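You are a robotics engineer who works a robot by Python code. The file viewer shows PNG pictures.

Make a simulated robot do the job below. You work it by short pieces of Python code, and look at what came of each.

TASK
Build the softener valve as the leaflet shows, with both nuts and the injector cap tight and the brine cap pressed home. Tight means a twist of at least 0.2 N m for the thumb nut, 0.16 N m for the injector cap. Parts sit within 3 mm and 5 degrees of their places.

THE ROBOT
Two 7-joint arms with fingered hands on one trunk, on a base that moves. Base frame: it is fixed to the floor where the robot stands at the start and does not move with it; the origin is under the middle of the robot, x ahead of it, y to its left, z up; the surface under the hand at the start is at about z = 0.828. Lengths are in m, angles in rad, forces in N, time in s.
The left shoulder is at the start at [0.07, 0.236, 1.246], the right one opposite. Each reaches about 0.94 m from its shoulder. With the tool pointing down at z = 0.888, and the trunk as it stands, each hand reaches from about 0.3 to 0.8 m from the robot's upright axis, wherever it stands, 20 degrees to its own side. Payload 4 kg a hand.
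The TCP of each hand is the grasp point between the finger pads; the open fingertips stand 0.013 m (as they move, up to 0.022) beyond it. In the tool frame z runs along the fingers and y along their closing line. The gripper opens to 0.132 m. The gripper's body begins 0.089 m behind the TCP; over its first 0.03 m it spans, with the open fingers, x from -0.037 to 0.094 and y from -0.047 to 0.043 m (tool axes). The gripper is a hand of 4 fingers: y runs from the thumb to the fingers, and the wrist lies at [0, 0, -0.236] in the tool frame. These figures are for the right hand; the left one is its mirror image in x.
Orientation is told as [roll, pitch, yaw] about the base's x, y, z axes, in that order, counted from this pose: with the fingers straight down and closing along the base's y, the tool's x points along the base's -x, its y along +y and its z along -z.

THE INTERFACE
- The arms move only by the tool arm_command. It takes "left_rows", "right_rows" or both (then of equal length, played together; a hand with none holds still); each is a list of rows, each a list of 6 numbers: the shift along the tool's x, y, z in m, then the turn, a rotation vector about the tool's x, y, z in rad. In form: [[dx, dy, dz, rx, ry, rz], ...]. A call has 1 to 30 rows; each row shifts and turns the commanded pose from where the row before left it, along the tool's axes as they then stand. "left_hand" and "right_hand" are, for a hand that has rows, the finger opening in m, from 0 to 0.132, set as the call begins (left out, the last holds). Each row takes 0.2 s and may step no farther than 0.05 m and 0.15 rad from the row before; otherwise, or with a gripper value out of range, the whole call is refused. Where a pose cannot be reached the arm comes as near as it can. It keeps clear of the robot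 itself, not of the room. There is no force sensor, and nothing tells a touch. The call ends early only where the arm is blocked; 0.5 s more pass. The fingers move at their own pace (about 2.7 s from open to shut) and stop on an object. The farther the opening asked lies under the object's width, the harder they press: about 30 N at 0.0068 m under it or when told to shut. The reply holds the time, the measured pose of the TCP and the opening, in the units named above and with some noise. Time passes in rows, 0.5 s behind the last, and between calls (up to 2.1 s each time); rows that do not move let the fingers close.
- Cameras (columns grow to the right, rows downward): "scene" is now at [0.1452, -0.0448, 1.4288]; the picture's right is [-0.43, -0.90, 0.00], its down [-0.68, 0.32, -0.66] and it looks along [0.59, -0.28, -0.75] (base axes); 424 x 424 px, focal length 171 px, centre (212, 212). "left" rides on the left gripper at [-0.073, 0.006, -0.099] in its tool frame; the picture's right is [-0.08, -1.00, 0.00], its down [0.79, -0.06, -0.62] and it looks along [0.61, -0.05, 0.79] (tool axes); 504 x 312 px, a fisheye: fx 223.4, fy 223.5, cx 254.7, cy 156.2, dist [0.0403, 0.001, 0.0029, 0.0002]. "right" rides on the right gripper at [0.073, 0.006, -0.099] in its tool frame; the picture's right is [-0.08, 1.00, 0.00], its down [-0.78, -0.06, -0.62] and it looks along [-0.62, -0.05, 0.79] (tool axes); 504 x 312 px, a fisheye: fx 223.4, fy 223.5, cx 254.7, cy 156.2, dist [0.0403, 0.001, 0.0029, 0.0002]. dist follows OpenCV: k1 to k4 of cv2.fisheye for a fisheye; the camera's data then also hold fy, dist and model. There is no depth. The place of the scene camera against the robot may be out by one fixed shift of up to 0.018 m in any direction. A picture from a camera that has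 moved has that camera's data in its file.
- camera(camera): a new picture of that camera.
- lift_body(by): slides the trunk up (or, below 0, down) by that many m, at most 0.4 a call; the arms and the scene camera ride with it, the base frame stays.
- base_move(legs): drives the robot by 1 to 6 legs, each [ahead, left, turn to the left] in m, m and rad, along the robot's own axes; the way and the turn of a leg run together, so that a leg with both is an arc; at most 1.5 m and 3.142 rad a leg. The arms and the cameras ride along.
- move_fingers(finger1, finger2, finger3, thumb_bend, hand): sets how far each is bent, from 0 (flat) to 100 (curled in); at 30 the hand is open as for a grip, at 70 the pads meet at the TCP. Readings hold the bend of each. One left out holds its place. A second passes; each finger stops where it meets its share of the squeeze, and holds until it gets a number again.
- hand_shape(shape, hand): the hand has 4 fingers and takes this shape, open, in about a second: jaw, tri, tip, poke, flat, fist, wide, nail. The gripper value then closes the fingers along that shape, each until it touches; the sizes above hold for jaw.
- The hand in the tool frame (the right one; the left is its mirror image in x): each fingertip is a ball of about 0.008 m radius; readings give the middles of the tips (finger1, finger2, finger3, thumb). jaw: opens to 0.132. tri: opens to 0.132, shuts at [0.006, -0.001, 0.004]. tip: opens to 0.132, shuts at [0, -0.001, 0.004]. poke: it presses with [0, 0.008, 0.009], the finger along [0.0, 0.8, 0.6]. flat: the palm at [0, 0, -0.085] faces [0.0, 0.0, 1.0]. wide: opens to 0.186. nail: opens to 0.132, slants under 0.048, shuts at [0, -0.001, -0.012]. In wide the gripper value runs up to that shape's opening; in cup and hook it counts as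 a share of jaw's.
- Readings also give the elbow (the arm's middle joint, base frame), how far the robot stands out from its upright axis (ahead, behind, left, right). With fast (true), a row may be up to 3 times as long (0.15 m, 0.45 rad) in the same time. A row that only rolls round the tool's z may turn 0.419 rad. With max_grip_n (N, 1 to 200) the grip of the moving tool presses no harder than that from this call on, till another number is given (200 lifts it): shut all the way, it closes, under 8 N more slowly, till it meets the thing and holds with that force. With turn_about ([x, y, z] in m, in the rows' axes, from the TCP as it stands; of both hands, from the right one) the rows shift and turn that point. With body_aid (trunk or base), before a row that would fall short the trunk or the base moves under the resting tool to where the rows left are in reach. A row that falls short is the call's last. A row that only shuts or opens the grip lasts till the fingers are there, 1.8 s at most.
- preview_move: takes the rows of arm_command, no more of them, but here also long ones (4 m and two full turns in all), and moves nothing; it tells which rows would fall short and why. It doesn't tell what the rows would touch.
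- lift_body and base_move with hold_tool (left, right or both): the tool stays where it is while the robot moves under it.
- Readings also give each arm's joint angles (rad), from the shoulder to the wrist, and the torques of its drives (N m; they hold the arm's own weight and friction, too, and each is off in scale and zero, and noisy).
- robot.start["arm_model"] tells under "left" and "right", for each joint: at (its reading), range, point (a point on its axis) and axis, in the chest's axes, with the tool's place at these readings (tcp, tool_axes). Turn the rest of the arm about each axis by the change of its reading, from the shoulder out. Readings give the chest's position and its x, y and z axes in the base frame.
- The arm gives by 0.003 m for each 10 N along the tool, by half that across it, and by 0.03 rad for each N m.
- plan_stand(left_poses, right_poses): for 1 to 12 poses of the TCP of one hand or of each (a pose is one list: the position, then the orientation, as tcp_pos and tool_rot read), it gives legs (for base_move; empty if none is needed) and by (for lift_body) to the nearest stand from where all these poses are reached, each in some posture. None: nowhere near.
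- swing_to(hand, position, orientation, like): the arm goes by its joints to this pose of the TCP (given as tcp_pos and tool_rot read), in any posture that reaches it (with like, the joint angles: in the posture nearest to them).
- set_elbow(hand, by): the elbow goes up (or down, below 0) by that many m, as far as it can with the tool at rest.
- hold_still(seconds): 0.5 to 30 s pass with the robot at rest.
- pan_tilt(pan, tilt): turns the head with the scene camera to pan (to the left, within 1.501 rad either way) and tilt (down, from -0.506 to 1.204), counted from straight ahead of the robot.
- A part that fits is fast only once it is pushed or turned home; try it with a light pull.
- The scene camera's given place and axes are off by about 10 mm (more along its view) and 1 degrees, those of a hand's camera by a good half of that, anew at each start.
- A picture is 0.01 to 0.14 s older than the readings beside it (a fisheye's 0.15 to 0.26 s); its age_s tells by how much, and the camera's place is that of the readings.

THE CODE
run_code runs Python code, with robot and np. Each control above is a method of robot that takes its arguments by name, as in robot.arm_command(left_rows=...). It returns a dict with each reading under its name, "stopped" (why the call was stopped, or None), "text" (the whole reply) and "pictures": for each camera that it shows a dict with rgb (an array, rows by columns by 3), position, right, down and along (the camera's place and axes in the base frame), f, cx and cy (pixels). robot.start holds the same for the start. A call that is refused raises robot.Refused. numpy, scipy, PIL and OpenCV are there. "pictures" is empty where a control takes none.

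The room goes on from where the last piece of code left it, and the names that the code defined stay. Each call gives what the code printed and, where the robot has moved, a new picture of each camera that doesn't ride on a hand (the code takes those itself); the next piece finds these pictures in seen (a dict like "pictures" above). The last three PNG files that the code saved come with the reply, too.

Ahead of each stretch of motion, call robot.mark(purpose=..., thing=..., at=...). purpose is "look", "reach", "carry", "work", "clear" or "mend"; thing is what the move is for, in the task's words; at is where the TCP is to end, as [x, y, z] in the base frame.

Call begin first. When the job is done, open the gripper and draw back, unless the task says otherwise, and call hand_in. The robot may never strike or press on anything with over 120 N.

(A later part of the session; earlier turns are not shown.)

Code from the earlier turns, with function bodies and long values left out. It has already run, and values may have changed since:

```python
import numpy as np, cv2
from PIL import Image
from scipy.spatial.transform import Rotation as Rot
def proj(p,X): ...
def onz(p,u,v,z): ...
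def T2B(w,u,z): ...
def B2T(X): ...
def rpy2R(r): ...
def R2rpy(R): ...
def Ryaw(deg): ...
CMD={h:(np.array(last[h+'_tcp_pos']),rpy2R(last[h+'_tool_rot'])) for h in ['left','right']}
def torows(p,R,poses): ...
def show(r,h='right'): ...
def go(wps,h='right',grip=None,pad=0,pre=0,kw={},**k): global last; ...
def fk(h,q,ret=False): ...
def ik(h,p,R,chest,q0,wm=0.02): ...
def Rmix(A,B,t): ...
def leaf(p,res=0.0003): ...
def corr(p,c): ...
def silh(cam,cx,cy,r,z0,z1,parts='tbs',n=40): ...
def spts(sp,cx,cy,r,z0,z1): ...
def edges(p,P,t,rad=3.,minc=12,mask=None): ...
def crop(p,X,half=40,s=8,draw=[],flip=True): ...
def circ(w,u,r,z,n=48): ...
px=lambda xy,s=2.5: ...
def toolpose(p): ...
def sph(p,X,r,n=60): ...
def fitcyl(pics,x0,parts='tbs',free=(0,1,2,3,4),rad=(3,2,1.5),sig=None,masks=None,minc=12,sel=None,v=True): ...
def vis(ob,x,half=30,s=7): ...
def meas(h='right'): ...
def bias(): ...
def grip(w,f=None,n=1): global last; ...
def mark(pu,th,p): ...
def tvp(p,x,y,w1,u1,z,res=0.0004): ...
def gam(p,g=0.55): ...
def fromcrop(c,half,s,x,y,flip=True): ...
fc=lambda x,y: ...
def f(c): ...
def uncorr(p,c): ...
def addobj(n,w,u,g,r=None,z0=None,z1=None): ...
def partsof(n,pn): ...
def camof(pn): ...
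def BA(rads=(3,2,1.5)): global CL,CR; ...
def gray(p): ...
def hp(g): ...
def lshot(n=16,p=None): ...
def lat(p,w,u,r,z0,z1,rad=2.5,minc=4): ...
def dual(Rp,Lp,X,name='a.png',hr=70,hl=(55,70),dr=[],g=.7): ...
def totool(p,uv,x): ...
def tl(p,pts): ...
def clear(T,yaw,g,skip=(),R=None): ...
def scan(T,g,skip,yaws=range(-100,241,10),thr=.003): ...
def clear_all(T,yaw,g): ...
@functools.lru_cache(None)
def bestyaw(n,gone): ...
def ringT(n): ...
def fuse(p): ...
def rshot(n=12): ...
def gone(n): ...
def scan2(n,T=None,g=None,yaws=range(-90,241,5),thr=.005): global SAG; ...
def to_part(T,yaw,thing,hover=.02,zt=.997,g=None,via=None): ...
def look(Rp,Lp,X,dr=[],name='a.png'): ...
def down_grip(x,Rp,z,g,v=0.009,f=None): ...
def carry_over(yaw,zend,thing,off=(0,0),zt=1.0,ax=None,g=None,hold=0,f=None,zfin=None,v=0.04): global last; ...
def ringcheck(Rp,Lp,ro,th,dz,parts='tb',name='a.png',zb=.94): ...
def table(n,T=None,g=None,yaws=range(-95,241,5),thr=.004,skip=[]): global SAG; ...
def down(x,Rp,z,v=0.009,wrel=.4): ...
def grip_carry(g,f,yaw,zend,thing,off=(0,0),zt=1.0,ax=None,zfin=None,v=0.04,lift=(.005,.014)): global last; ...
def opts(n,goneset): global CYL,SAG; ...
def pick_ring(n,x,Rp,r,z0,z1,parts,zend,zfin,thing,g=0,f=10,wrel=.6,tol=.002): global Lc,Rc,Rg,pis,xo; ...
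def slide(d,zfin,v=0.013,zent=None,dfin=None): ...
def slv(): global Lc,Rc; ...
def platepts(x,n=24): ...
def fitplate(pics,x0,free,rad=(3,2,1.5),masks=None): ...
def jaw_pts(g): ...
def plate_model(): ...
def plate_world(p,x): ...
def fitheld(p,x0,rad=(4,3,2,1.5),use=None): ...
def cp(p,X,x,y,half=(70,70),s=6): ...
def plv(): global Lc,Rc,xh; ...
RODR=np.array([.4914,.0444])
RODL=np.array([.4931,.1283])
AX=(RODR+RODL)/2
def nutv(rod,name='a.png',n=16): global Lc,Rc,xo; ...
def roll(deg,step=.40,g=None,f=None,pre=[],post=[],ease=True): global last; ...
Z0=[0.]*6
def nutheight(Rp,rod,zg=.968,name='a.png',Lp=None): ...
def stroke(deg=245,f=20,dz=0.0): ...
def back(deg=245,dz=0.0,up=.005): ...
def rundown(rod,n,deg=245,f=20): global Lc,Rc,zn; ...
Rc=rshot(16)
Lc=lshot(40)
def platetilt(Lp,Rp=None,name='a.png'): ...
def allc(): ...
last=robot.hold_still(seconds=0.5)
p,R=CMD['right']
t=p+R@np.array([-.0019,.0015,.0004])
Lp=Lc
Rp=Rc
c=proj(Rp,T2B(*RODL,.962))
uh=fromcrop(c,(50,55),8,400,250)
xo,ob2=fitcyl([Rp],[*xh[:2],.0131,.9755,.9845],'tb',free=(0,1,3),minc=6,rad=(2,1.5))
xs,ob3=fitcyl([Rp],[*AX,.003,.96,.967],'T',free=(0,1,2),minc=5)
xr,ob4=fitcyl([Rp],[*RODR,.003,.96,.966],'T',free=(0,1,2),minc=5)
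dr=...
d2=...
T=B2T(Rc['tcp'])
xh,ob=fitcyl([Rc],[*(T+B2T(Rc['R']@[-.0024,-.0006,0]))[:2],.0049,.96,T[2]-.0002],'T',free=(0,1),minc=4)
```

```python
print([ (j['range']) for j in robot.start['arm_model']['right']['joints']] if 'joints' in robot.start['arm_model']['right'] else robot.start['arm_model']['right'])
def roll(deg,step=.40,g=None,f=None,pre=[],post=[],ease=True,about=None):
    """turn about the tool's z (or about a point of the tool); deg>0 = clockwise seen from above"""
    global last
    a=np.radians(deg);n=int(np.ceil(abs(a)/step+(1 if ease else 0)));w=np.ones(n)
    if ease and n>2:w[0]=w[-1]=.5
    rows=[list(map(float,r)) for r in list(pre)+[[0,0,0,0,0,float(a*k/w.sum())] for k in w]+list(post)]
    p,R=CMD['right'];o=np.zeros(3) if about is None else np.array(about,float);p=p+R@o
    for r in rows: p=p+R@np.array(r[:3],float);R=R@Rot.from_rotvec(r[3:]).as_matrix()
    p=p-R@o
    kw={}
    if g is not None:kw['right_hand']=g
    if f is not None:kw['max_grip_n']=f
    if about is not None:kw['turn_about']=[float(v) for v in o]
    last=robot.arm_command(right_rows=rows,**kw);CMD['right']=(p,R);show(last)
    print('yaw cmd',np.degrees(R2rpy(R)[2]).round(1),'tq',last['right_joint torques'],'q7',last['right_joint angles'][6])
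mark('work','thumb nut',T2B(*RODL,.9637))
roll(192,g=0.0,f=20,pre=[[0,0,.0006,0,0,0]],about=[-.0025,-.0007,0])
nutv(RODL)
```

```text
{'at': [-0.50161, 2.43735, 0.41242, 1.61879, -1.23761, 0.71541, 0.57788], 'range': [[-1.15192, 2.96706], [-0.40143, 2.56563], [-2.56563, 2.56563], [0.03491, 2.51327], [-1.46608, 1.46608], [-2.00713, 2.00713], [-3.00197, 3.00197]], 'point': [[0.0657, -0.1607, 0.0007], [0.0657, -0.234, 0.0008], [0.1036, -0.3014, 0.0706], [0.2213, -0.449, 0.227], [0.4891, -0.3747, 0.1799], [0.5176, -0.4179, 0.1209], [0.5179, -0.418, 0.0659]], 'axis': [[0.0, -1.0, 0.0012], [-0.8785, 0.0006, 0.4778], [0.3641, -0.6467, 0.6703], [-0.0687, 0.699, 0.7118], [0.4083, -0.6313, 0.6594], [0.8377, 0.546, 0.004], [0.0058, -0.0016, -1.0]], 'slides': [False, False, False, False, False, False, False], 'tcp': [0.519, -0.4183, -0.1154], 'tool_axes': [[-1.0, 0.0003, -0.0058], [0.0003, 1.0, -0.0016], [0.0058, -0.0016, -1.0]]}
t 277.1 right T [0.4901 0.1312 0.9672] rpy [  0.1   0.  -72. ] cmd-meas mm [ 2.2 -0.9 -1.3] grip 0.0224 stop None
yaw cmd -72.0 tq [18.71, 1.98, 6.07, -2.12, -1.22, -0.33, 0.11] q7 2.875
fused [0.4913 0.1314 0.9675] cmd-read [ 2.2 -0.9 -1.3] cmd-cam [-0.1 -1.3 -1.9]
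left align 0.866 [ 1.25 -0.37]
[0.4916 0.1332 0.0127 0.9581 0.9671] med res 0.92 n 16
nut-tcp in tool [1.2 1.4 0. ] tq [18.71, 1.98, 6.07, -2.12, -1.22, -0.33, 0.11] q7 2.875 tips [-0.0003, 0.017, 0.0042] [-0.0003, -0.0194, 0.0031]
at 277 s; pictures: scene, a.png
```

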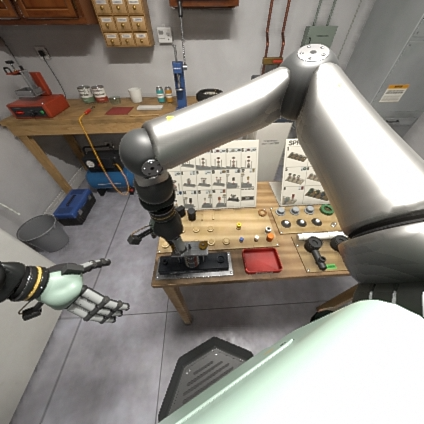

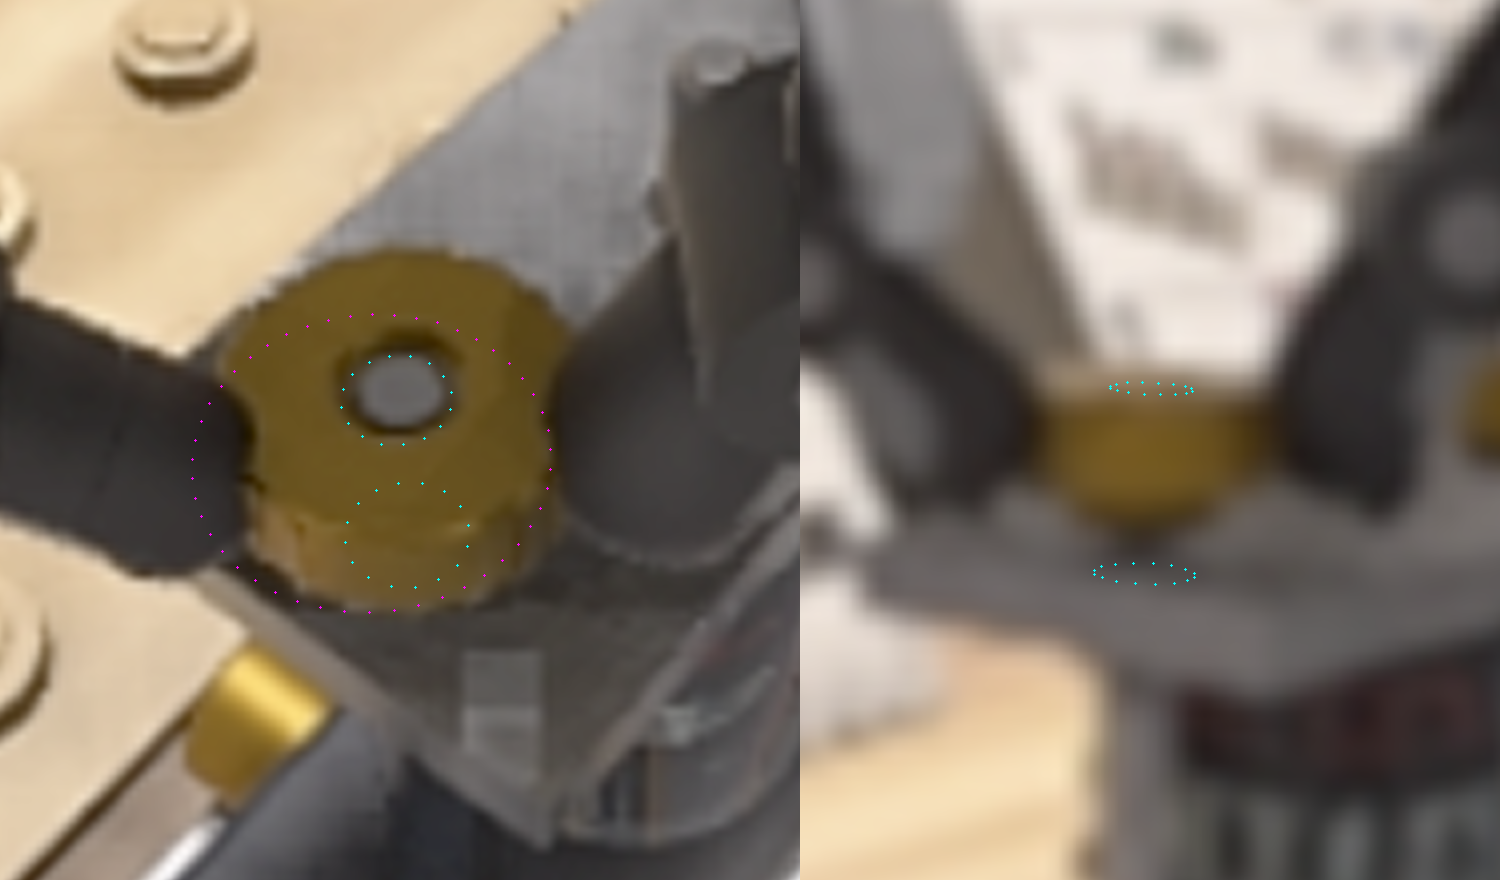

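```python
roll(-192,g=.031,pre=[Z0,[-.0025,-.0007,-.005,0,0,0]],post=[[0,0,.005+.0003,0,0,0]])
Rc=rshot(24);Lc=lshot(24);xn_=nutheight(Rc,RODL,.968);zn=xn_[4]
print(B2T(CMD['right'][0]))
rundown(RODL,3,192,20)
print(B2T(CMD['right'][0]))
platetilt(Lc,name='b.png')
```

```text
t 280.6 right T [0.4929 0.1284 0.9676] rpy [  0.3   0.3 120.1] cmd-meas mm [ 0.5 -0.5 -2. ] grip 0.0329 stop None
yaw cmd 120.0 tq [17.91, 1.49, 6.03, -3.41, 0.0, -0.07, 0.09] q7 -0.386
fused [0.4927 0.1281 0.9674] cmd-read [ 0.5 -0.5 -2. ] cmd-cam [ 0.7  0.2 -1.6]
left align 0.802 [ 1.05 -0.75]
[0.494  0.1277 0.0029 0.96   0.967 ] med res 0.21 n 43
[0.494  0.1277 0.0131 0.9585 0.9674] med res 0.23 n 41
[0.49336824 0.12789612 0.9656    ]
t 284.1 right T [0.4927 0.1287 0.9662] rpy [ -0.1   0.  -72.2] cmd-meas mm [ 0.7 -0.8 -1.1] grip 0.0199 stop None
yaw cmd -72.0 tq [18.98, -0.24, 8.09, -2.13, 0.18, -0.05, 0.16] q7 2.88
   end torque 0.16 [0.0004, 0.0184, 0.0046] [-0.0001, -0.019, 0.0022]
t 288.0 right T [0.4934 0.1292 0.9663] rpy [ 2.0e-01 -1.0e-01  1.2e+02] cmd-meas mm [-0.  -1.3 -1.5] grip 0.0294 stop None
yaw cmd 120.0 tq [18.36, 0.99, 6.18, -2.81, -0.03, 0.02, 0.04] q7 -0.387
fused [0.493  0.1289 0.9664] cmd-read [-0.  -1.3 -1.5] cmd-cam [ 0.8 -0.8 -1.6]
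left align 0.822 [ 1.08 -0.68]
[0.4928 0.1292 0.003  0.96   0.967 ] med res 0.08 n 43
[0.4928 0.1292 0.0131 0.9566 0.9674] med res 0.24 n 39
t 291.4 right T [0.4929 0.1275 0.9639] rpy [ -0.2   0.  -71.9] cmd-meas mm [0.5 0.4 0.4] grip 0.0213 stop None
yaw cmd -72.0 tq [18.58, -0.29, 8.41, -1.68, 0.23, 0.33, 0.06] q7 2.871
   end torque 0.06 [-0.0002, 0.0167, 0.0047] [-0.0001, -0.02, 0.0024]
t 295.2 right T [0.4904 0.1282 0.9659] rpy [3.0e-01 1.0e-01 1.2e+02] cmd-meas mm [ 3.  -0.3 -1.9] grip 0.0308 stop None
yaw cmd 120.0 tq [18.3, 1.45, 6.31, -3.23, -0.09, 0.01, 0.16] q7 -0.391
fused [0.4912 0.1282 0.9659] cmd-read [ 3.  -0.3 -1.9] cmd-cam [ 1.3 -0.3 -1.8]
left align 0.817 [ 1.17 -0.67]
[0.4927 0.1281 0.0031 0.96   0.967 ] med res 0.2 n 43
[0.4927 0.1281 0.0131 0.957  0.9665] med res 0.24 n 41
t 298.6 right T [0.4932 0.1282 0.9647] rpy [ -0.2   0.  -72.1] cmd-meas mm [ 0.1 -0.4 -1.2] grip 0.0222 stop None
yaw cmd -72.0 tq [19.07, 0.32, 8.63, -1.76, 0.28, 0.07, 0.14] q7 2.868
   end torque 0.14 [0.0009, 0.0169, 0.0046] [0.0002, -0.0205, 0.0039]
t 302.5 right T [0.4934 0.1285 0.9649] rpy [2.000e-01 1.000e-01 1.201e+02] cmd-meas mm [ 0.  -0.6 -1.7] grip 0.031 stop None
yaw cmd 120.0 tq [17.99, 1.32, 6.12, -2.66, -0.02, -0.03, 0.1] q7 -0.394
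fused [0.4932 0.1286 0.9654] cmd-read [ 0.  -0.6 -1.7] cmd-cam [ 0.2 -0.7 -2.7]
left align 0.822 [ 1.11 -0.58]
[0.4932 0.128  0.0038 0.96   0.967 ] med res 0.29 n 39
[0.4932 0.128  0.0131 0.9579 0.9676] med res 0.24 n 40
[0.49336824 0.12789612 0.9632    ]
plate dz mm 1.2 tilt deg -0.5
at 302 s; pictures: scene, a.png, b.png
```

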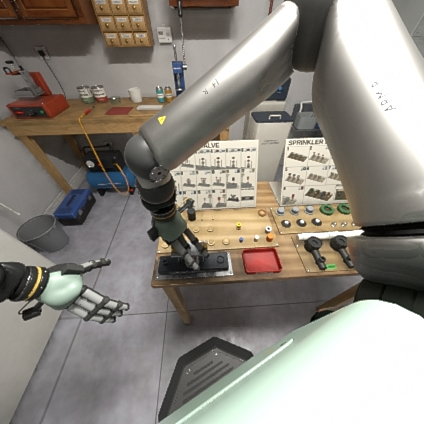

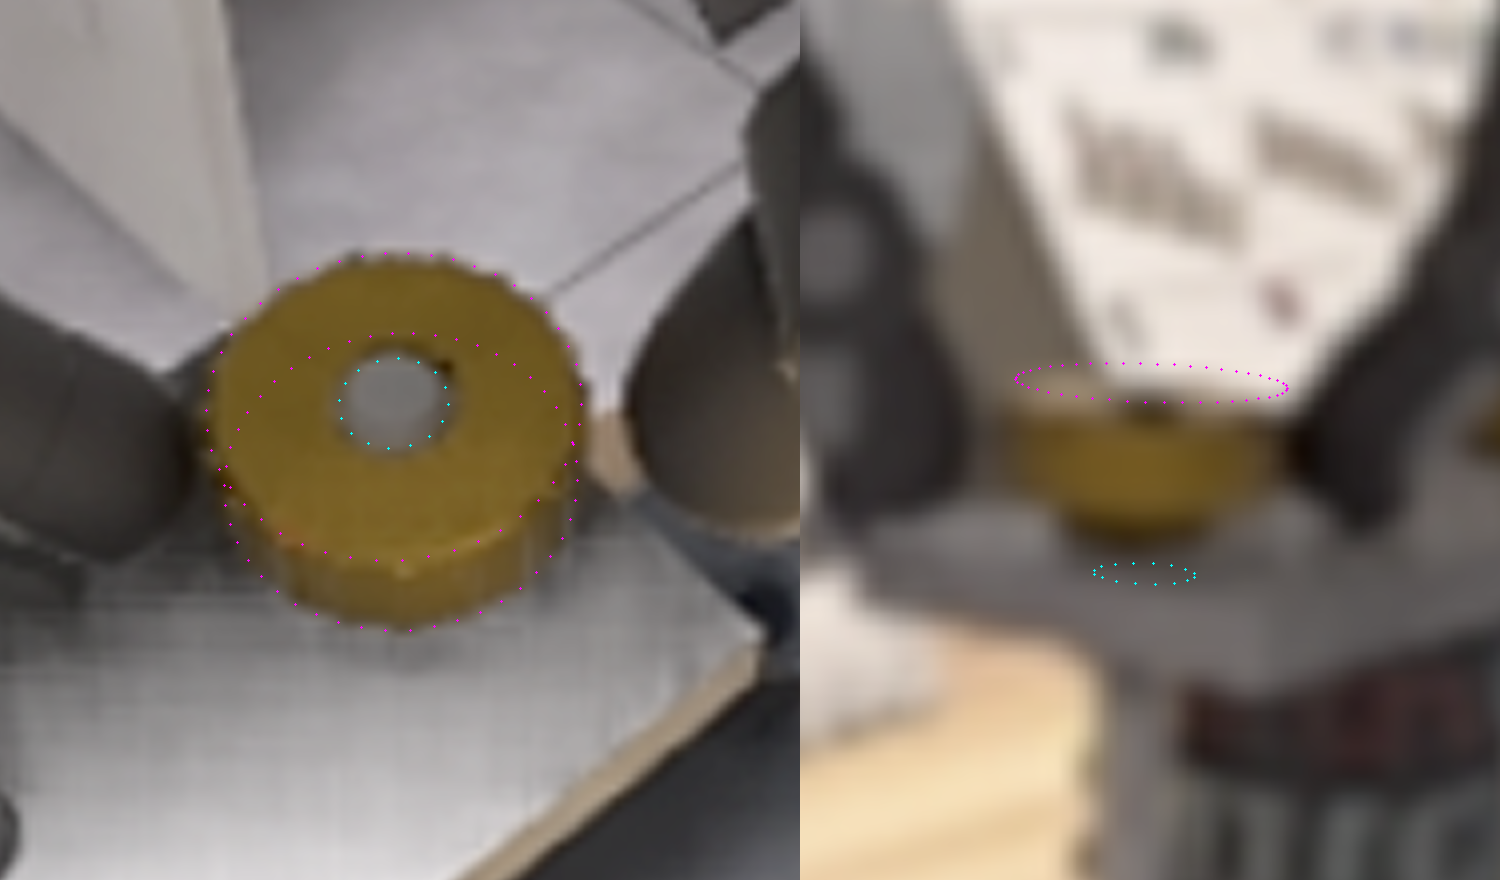

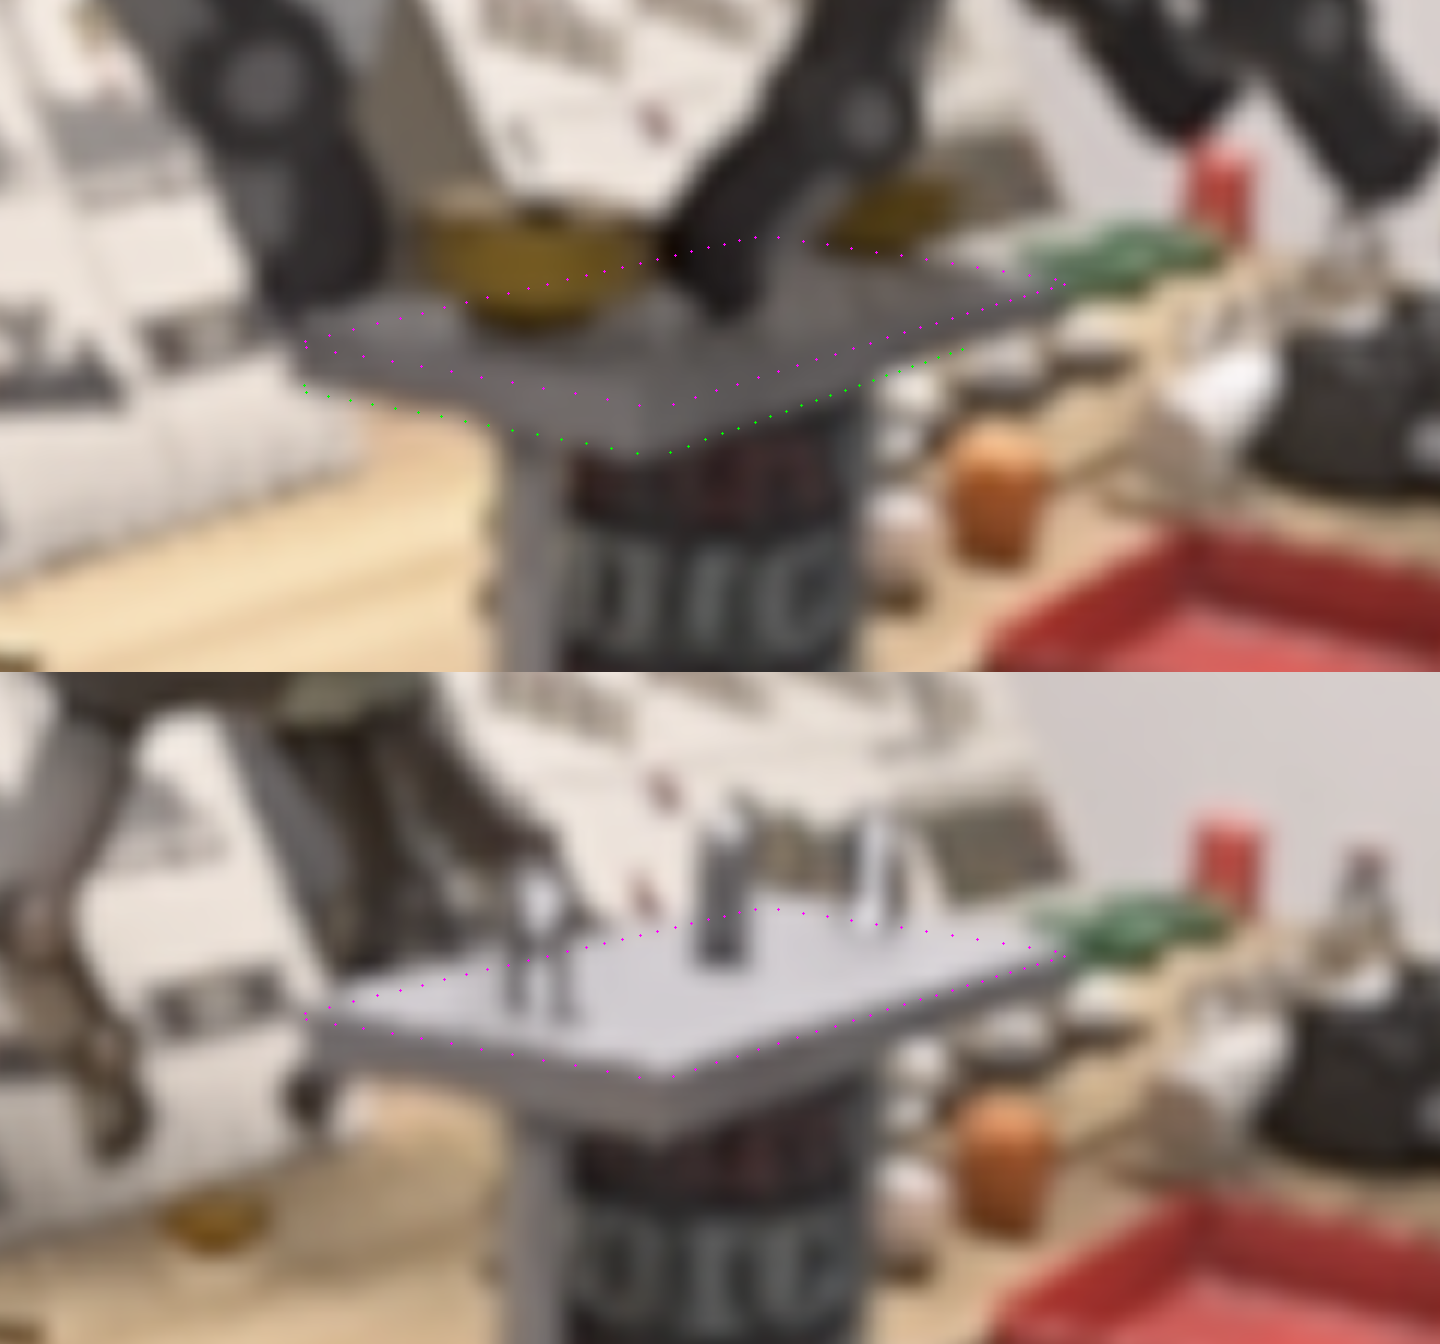

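```python
def tq7(n=20):
    a=np.array([robot.camera(camera='right')['right_joint torques'][6] for i in range(n)]);print('   tq7 mean %.3f sd %.3f'%(a.mean(),a.std()));return a.mean()
tq7()
for i in range(2):
    zc=CMD['right'][0][2]
    stroke(192,20,dz=.0004 if zc>.9618 else 0)
    tq=tq7();print(last['right_fingertips'][1],last['right_fingertips'][3])
    Lc=lshot(16);platetilt(Lc,name='b.png')
    if tq>.25: break
    back(192,dz=.0003 if zc>.9618 else 0)
    tq7()
Rc=rshot(24);Lc=lshot(24);xn_=nutheight(Rc,RODL,.965);zn=xn_[4]
platetilt(Lc,name='b.png')
```

```text
Traceback (most recent call last):
  File "code120", line 3, in <module>
    tq7()
    ~~~^^
  File "code120", line 2, in tq7
    a=np.array([robot.camera(camera='right')['right_joint torques'][6] for i in range(n)]);print('   tq7 mean %.3f sd %.3f'%(a.mean(),a.std()));return a.mean()
                ~~~~~~~~~~~~~~~~~~~~~~~~~~~~^^^^^^^^^^^^^^^^^^^^^^^
KeyError: 'right_joint torques'
at 302 s; pictures: none, as the robot has not moved
```

```python
for i in range(2):
    zc=CMD['right'][0][2]
    stroke(192,20,dz=.0004 if zc>.9618 else 0)
    tq=last['right_joint torques'][6];print(last['right_fingertips'][1],last['right_fingertips'][3])
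    Lc=lshot(16);platetilt(Lc,name='b.png')
    if tq>.27: break
    back(192,dz=.0003 if zc>.9618 else 0)
Rc=rshot(24);Lc=lshot(24);xn_=nutheight(Rc,RODL,.965);zn=xn_[4]
platetilt(Lc,name='b.png')
```

```text
t 305.9 right T [0.4926 0.1285 0.9636] rpy [  0.   -0.1 -72. ] cmd-meas mm [ 0.8 -0.6 -0.8] grip 0.0208 stop None
yaw cmd -72.0 tq [18.96, 1.54, 7.32, -2.8, -0.58, -0.2, 0.18] q7 2.873
[-0.0002, 0.0183, 0.0051] [0.0, -0.0199, 0.0028]
left align 0.879 [ 1.36 -0.51]
plate dz mm 0.8 tilt deg -0.4
t 309.9 right T [0.4929 0.1282 0.9639] rpy [-1.000e-01  1.000e-01  1.202e+02] cmd-meas mm [ 0.4 -0.3 -1.4] grip 0.0313 stop None
yaw cmd 120.0 tq [17.48, 1.18, 6.27, -3.23, 0.01, 0.05, 0.12] q7 -0.396
t 313.3 right T [0.492  0.1298 0.9637] rpy [  0.1   0.1 -72. ] cmd-meas mm [ 1.4 -1.9 -1.6] grip 0.0222 stop None
yaw cmd -72.0 tq [19.95, 1.2, 8.02, -3.18, -0.04, -0.48, 0.1] q7 2.868
[0.0004, 0.0176, 0.0041] [0.0003, -0.0204, 0.0031]
left align 0.865 [ 1.57 -0.6 ]
plate dz mm 0.9 tilt deg -0.8
t 317.2 right T [0.4917 0.1292 0.9639] rpy [1.000e-01 2.000e-01 1.202e+02] cmd-meas mm [ 1.7 -1.3 -2.1] grip 0.0321 stop None
yaw cmd 120.0 tq [17.78, 1.45, 6.23, -2.83, -0.09, 0.0, 0.14] q7 -0.398
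fused [0.492  0.1281 0.9639] cmd-read [ 1.7 -1.3 -2.1] cmd-cam [ 1.   0.9 -2.1]
left align 0.825 [ 1.15 -0.65]
[0.4932 0.1284 0.004  0.96   0.967 ] med res 0.22 n 43
[0.4932 0.1284 0.0131 0.9573 0.9668] med res 0.26 n 39
plate dz mm 1.2 tilt deg -0.5
at 317 s; pictures: scene, a.png, b.png
```

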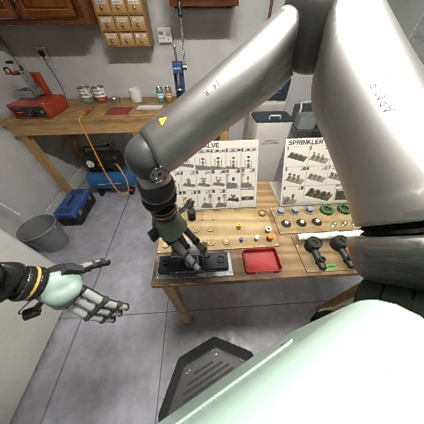

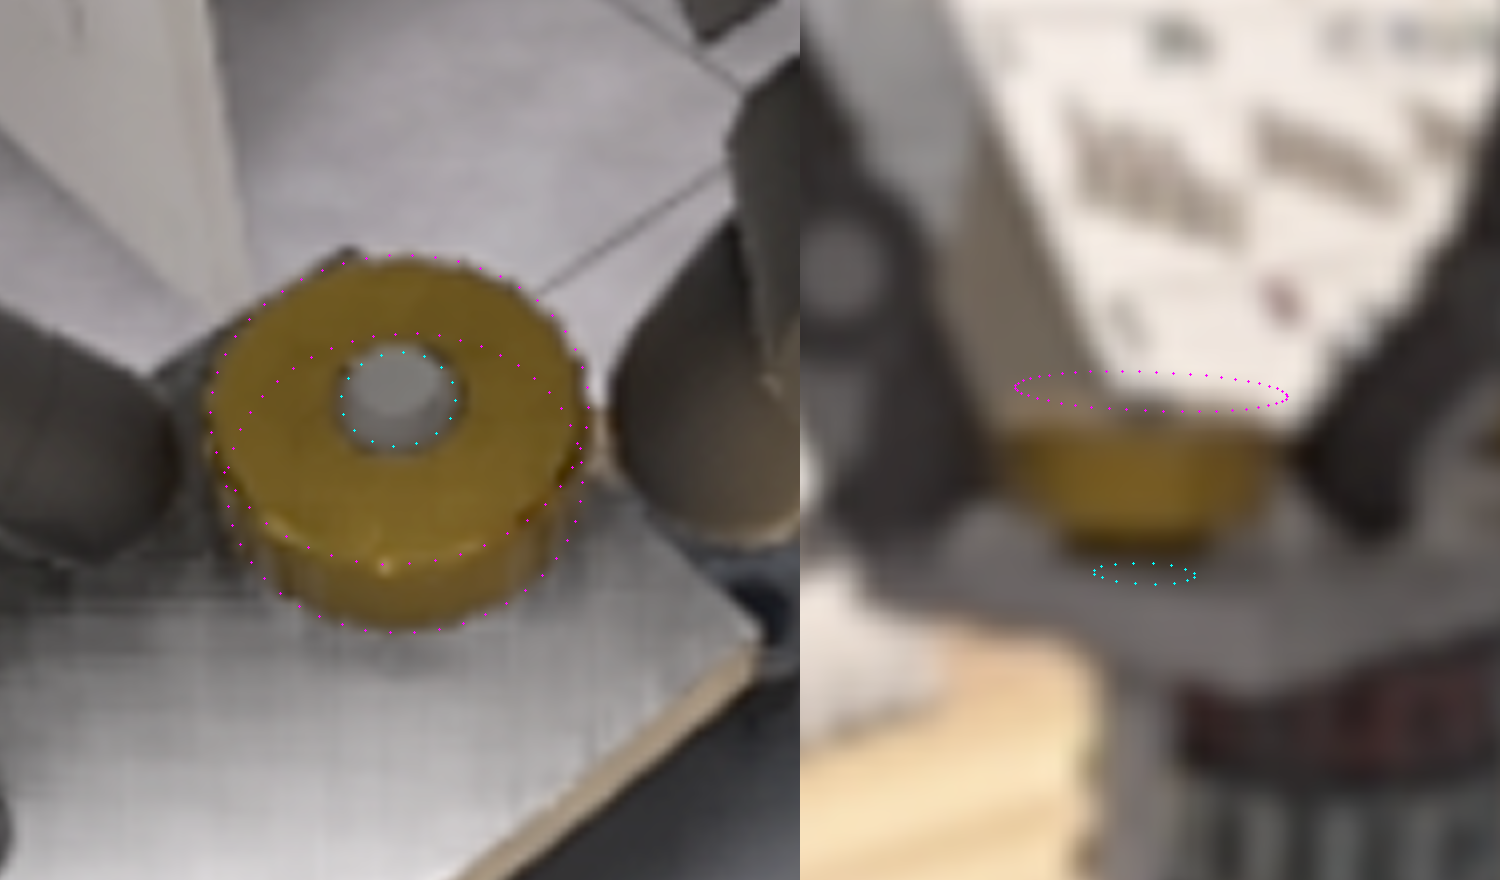

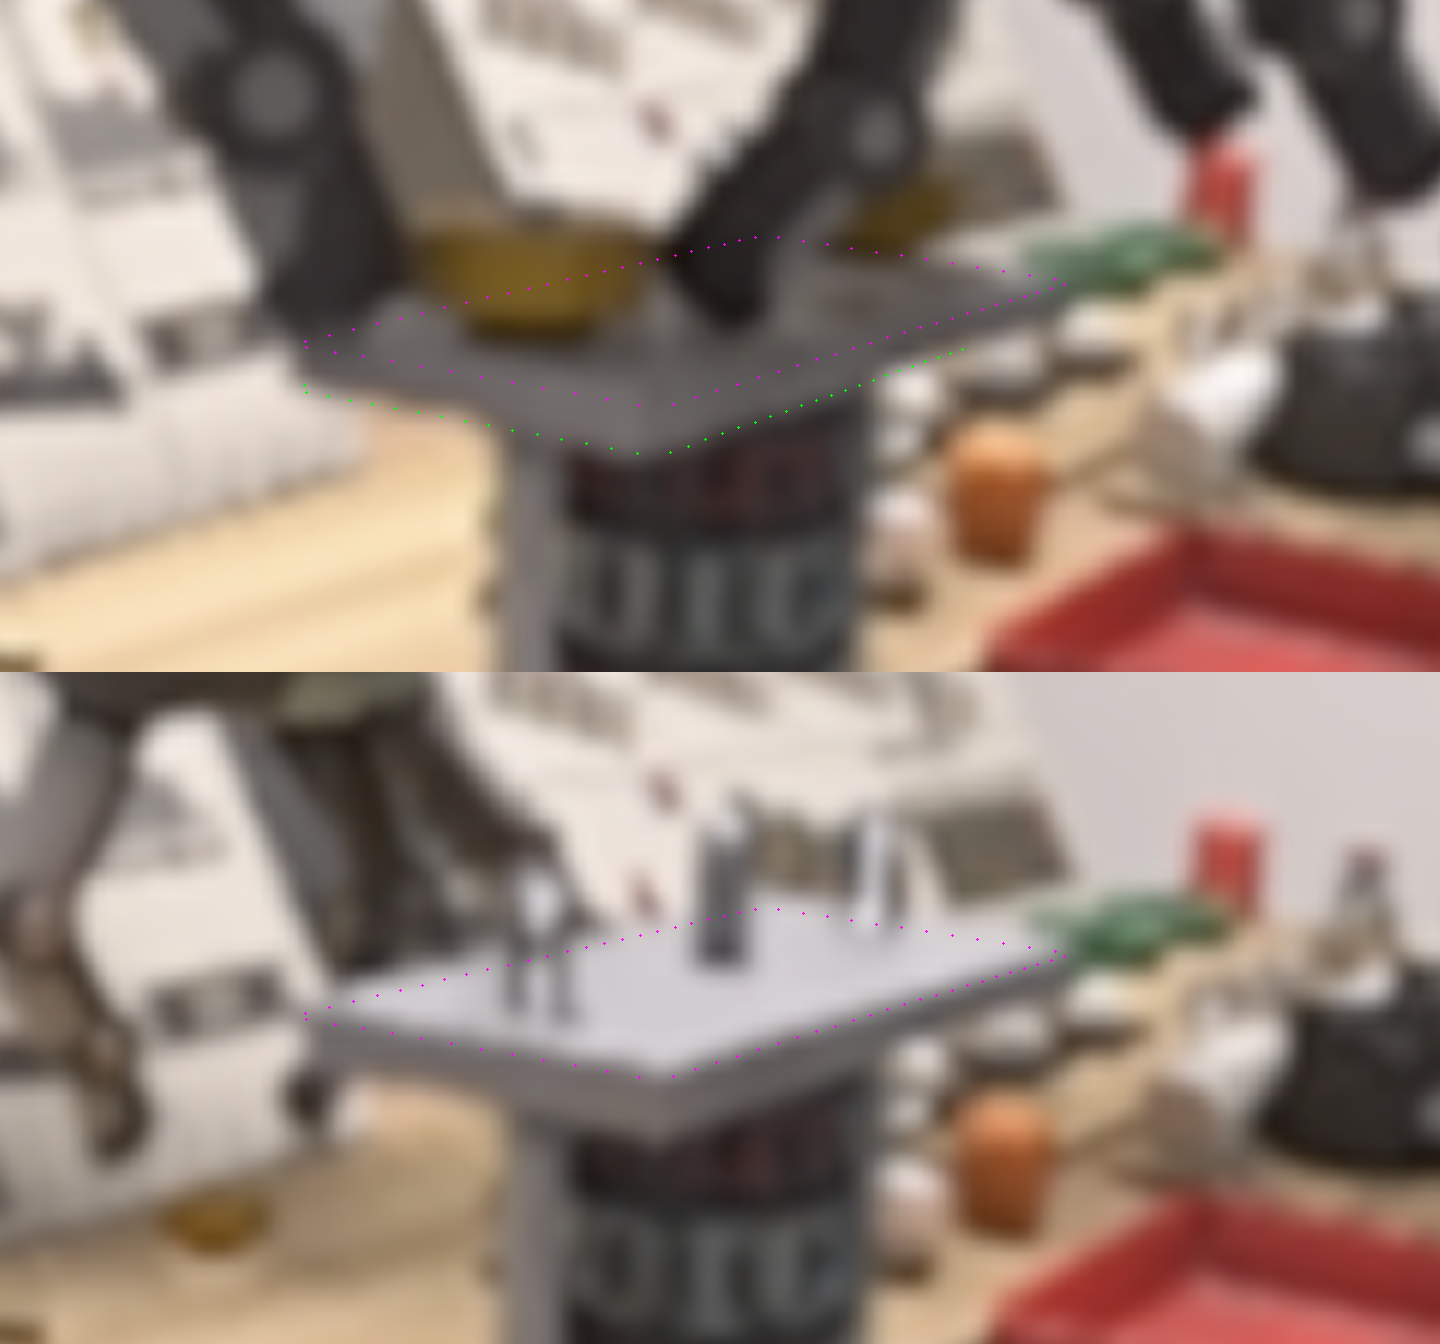

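```python
for i in range(2):
    stroke(192,22,dz=0)
    tq=last['right_joint torques'][6];print(last['right_fingertips'][1],last['right_fingertips'][3])
    Lc=lshot(16);platetilt(Lc,name='b.png')
    if tq>.25: break
    back(192,dz=0)
Rc=rshot(24);Lc=lshot(24);xn_=nutheight(Rc,RODL,.965);zn=xn_[4]
platetilt(Lc,name='b.png')
```

```text
t 320.5 right T [0.5026 0.1166 0.9614] rpy [  0.2  -0.6 -72.9] cmd-meas mm [-9.2 11.3  0.4] grip 0.0157 stop None
yaw cmd -72.0 tq [15.9, -8.01, 16.49, 1.45, 7.4, 2.38, 0.03] q7 2.868
[0.0005, 0.0095, 0.0011] [0.0003, -0.0133, 0.0012]
left align 0.867 [ 2.34 -1.78]
plate dz mm 1.1 tilt deg -0.2
t 324.3 right T [0.4942 0.1289 0.9638] rpy [ 1.000e-01 -1.000e-01  1.203e+02] cmd-meas mm [-0.8 -1.  -2. ] grip 0.0316 stop None
yaw cmd 120.0 tq [17.96, 0.72, 6.02, -2.99, -0.11, 0.07, 0.06] q7 -0.407
t 327.6 right T [0.5021 0.1137 0.9616] rpy [ -0.1  -1.  -72.7] cmd-meas mm [-8.7 14.2  0.2] grip 0.0122 stop None
yaw cmd -72.0 tq [17.02, -9.46, 19.53, 0.56, 9.38, 2.48, 0.04] q7 2.866
[-0.0004, 0.0036, 0.0] [-0.0003, -0.0075, -0.0001]
left align 0.856 [ 2.43 -2.05]
plate dz mm 1.2 tilt deg -0.4
t 331.2 right T [0.4928 0.1283 0.9631] rpy [  0.    0.2 120.1] cmd-meas mm [ 0.6 -0.4 -1.3] grip 0.0304 stop None
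yaw cmd 120.0 tq [17.26, 1.19, 5.85, -3.3, 0.06, -0.18, 0.09] q7 -0.387
fused [0.4927 0.1279 0.9636] cmd-read [ 0.6 -0.4 -1.3] cmd-cam [ 0.9  0.3 -2.3]
left align 0.816 [ 1.16 -0.65]
[0.4928 0.1282 0.003  0.96   0.967 ] med res 0.13 n 37
[0.4928 0.1282 0.0131 0.9532 0.9633] med res 0.23 n 38
plate dz mm 0.8 tilt deg -1.4
at 331 s; pictures: scene, a.png, b.png
```

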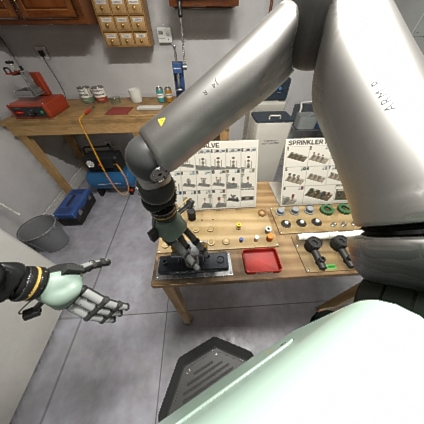

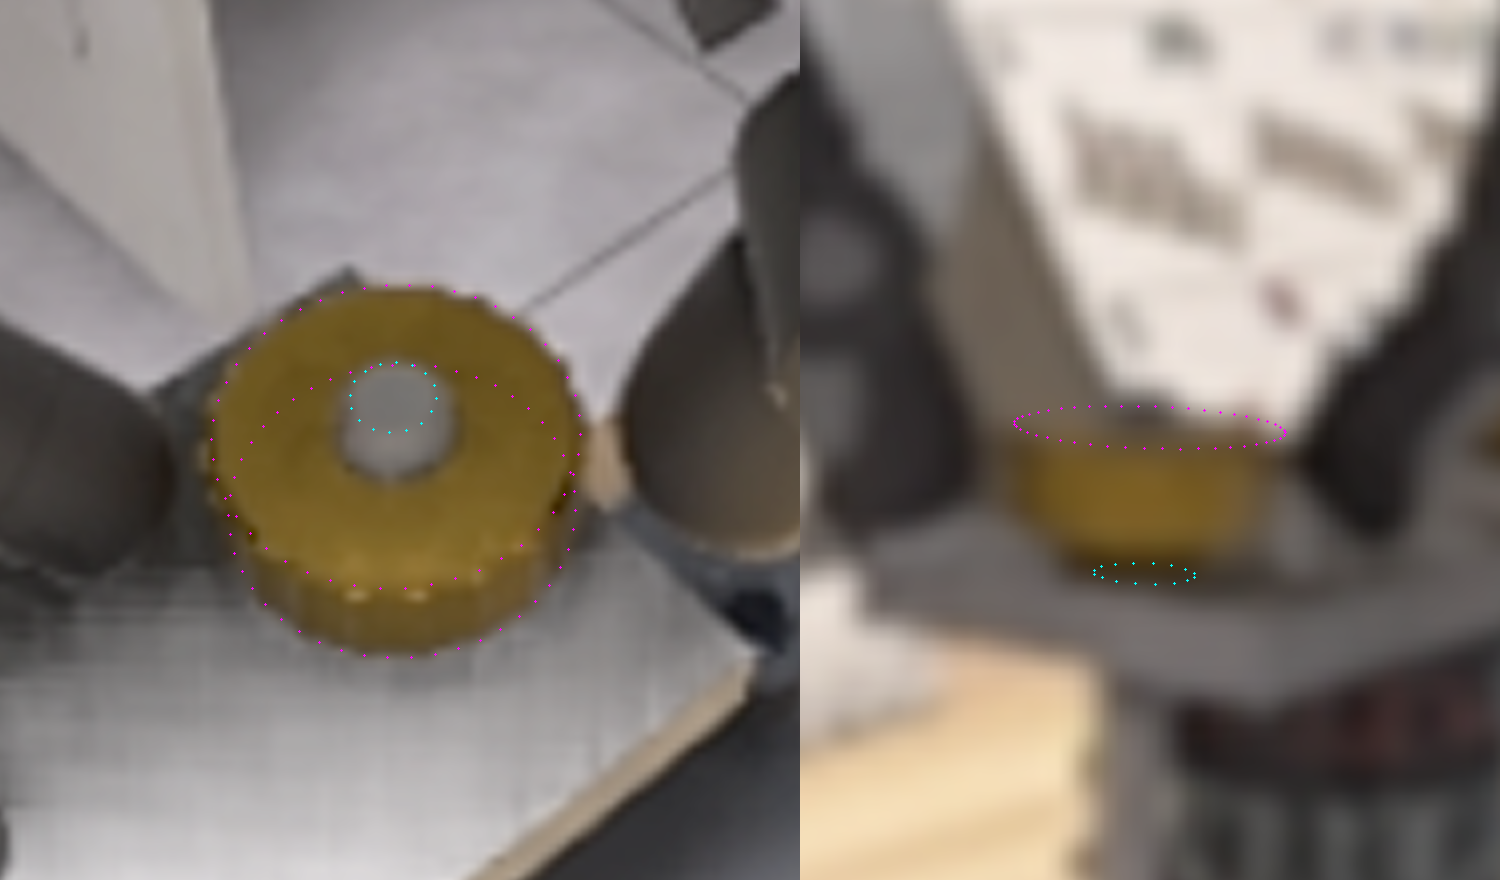

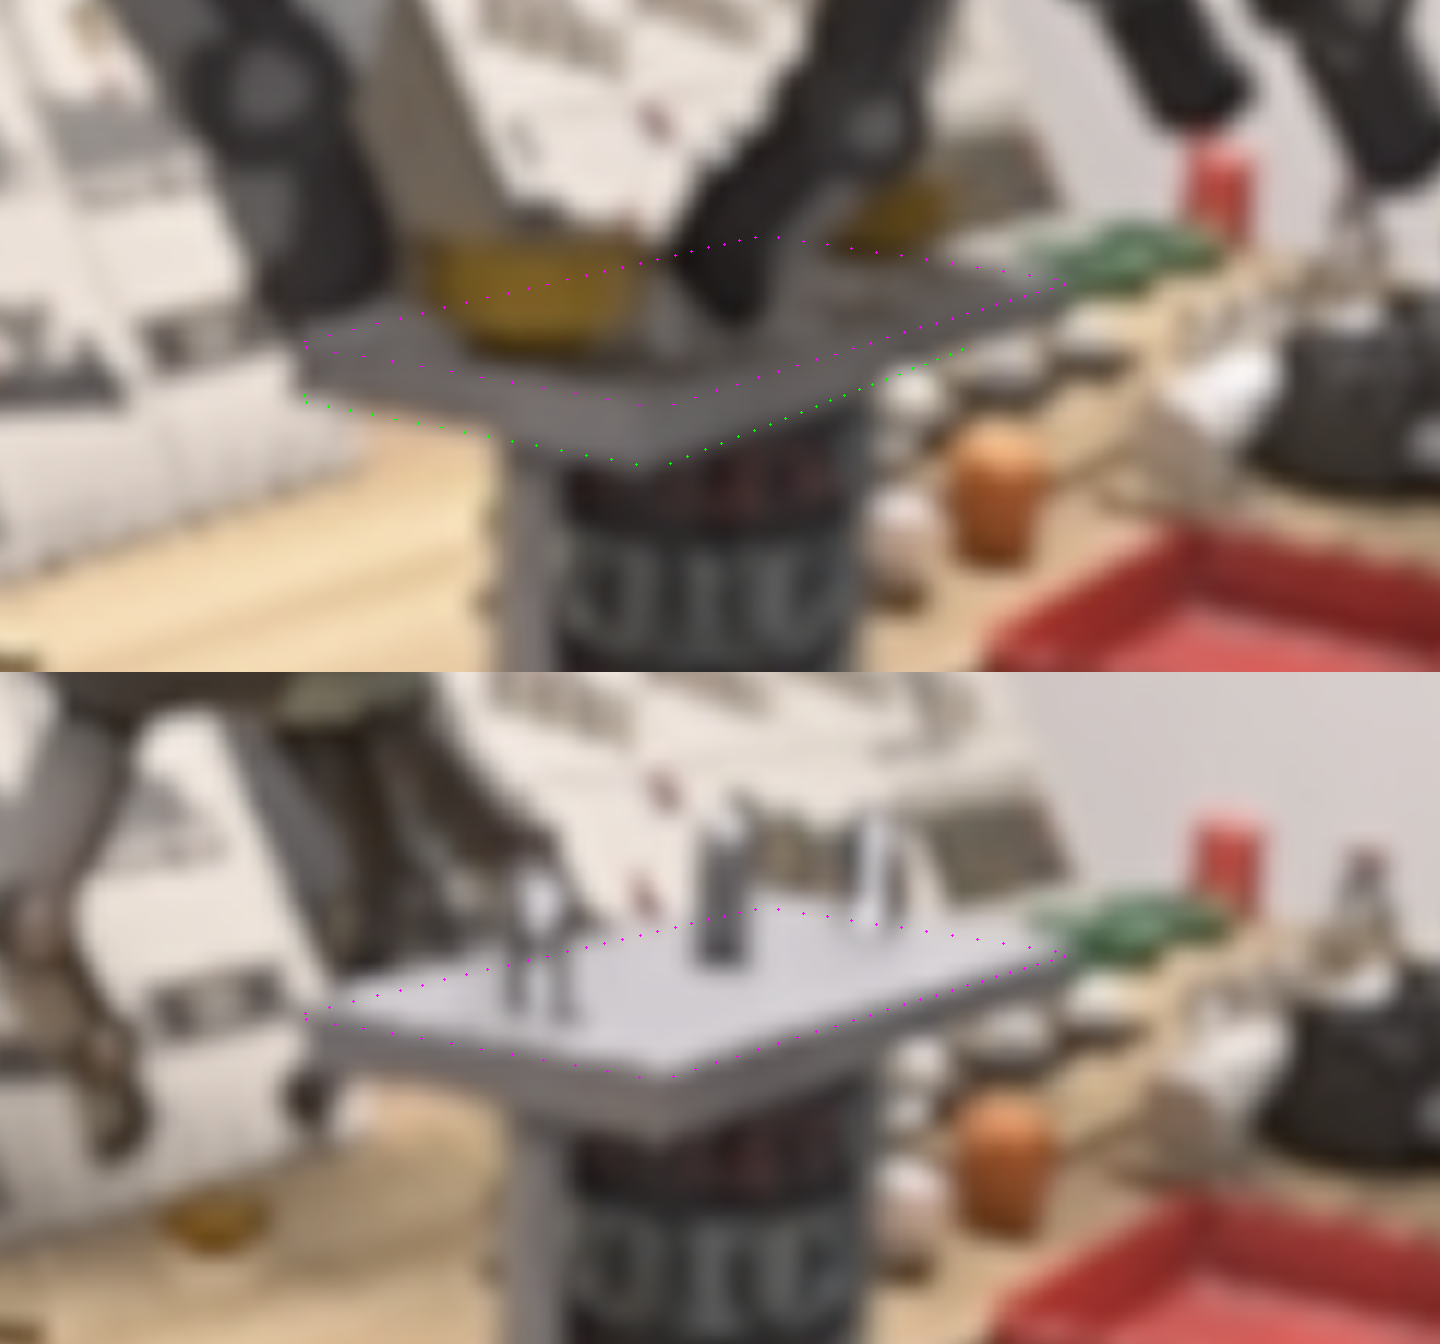

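```python
def twist(deg,f=None,first=False,about=None):
    roll(deg,g=0.0 if first else None,f=f,pre=[Z0] if first else [],step=.14,ease=False,about=about)
    print('   tips',last['right_fingertips'][1],last['right_fingertips'][3]);return last['right_joint torques'][6]
mark('work','thumb nut',T2B(*RODL,.9637))
Ra=Rc
tq=twist(14,26,True)
Rb=rshot(16)
Image.fromarray(np.hstack([crop(gam(q,.6),T2B(*RODL,.962),(40,40),9) for q in (Ra,Rb)])).save('a.png')
```

```text
t 332.9 right T [0.4929 0.1292 0.9622] rpy [1.000e-01 1.000e-01 1.066e+02] cmd-meas mm [ 0.5 -1.3 -0.4] grip 0.0213 stop None
yaw cmd 106.0 tq [18.37, 1.25, 6.39, -3.07, 0.29, 0.25, 0.39] q7 -0.157
   tips [0.0005, 0.0181, 0.0047] [0.0002, -0.0191, 0.003]
fused [0.4927 0.1288 0.9629] cmd-read [ 0.5 -1.3 -0.4] cmd-cam [ 0.8 -0.4 -1.8]
at 333 s; pictures: scene, a.png
```

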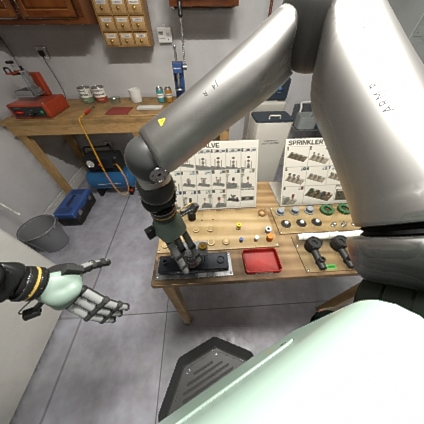

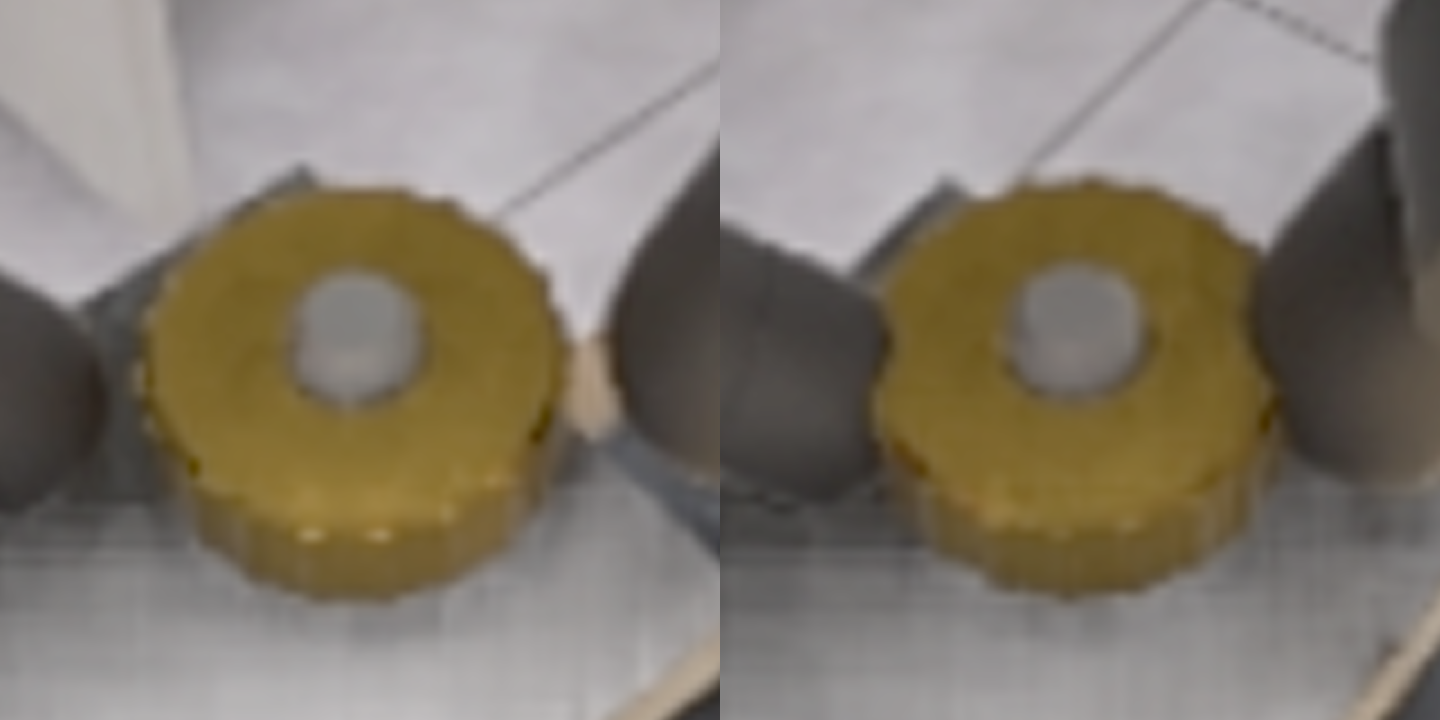

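```python
tq=twist(12,28)
Rb2=rshot(16)
Image.fromarray(np.hstack([crop(gam(q,.6),T2B(*RODL,.962),(40,40),9) for q in (Rb,Rb2)])).save('a.png')
Lc=lshot();platetilt(Lc,name='b.png')
```

```text
t 333.7 right T [0.493  0.1288 0.9622] rpy [ 0.1 -0.1 94.7] cmd-meas mm [ 0.3 -0.9 -0.4] grip 0.0209 stop None
yaw cmd 94.0 tq [17.92, 1.42, 5.19, -2.78, -0.61, 0.28, 0.45] q7 0.038
   tips [0.0005, 0.0181, 0.0047] [0.0002, -0.0191, 0.003]
fused [0.4929 0.1284 0.9621] cmd-read [ 0.3 -0.9 -0.4] cmd-cam [ 0.7 -0.  -0.1]
left align 0.825 [ 1.   -0.56]
plate dz mm 0.7 tilt deg -1.3
at 334 s; pictures: scene, a.png, b.png
```

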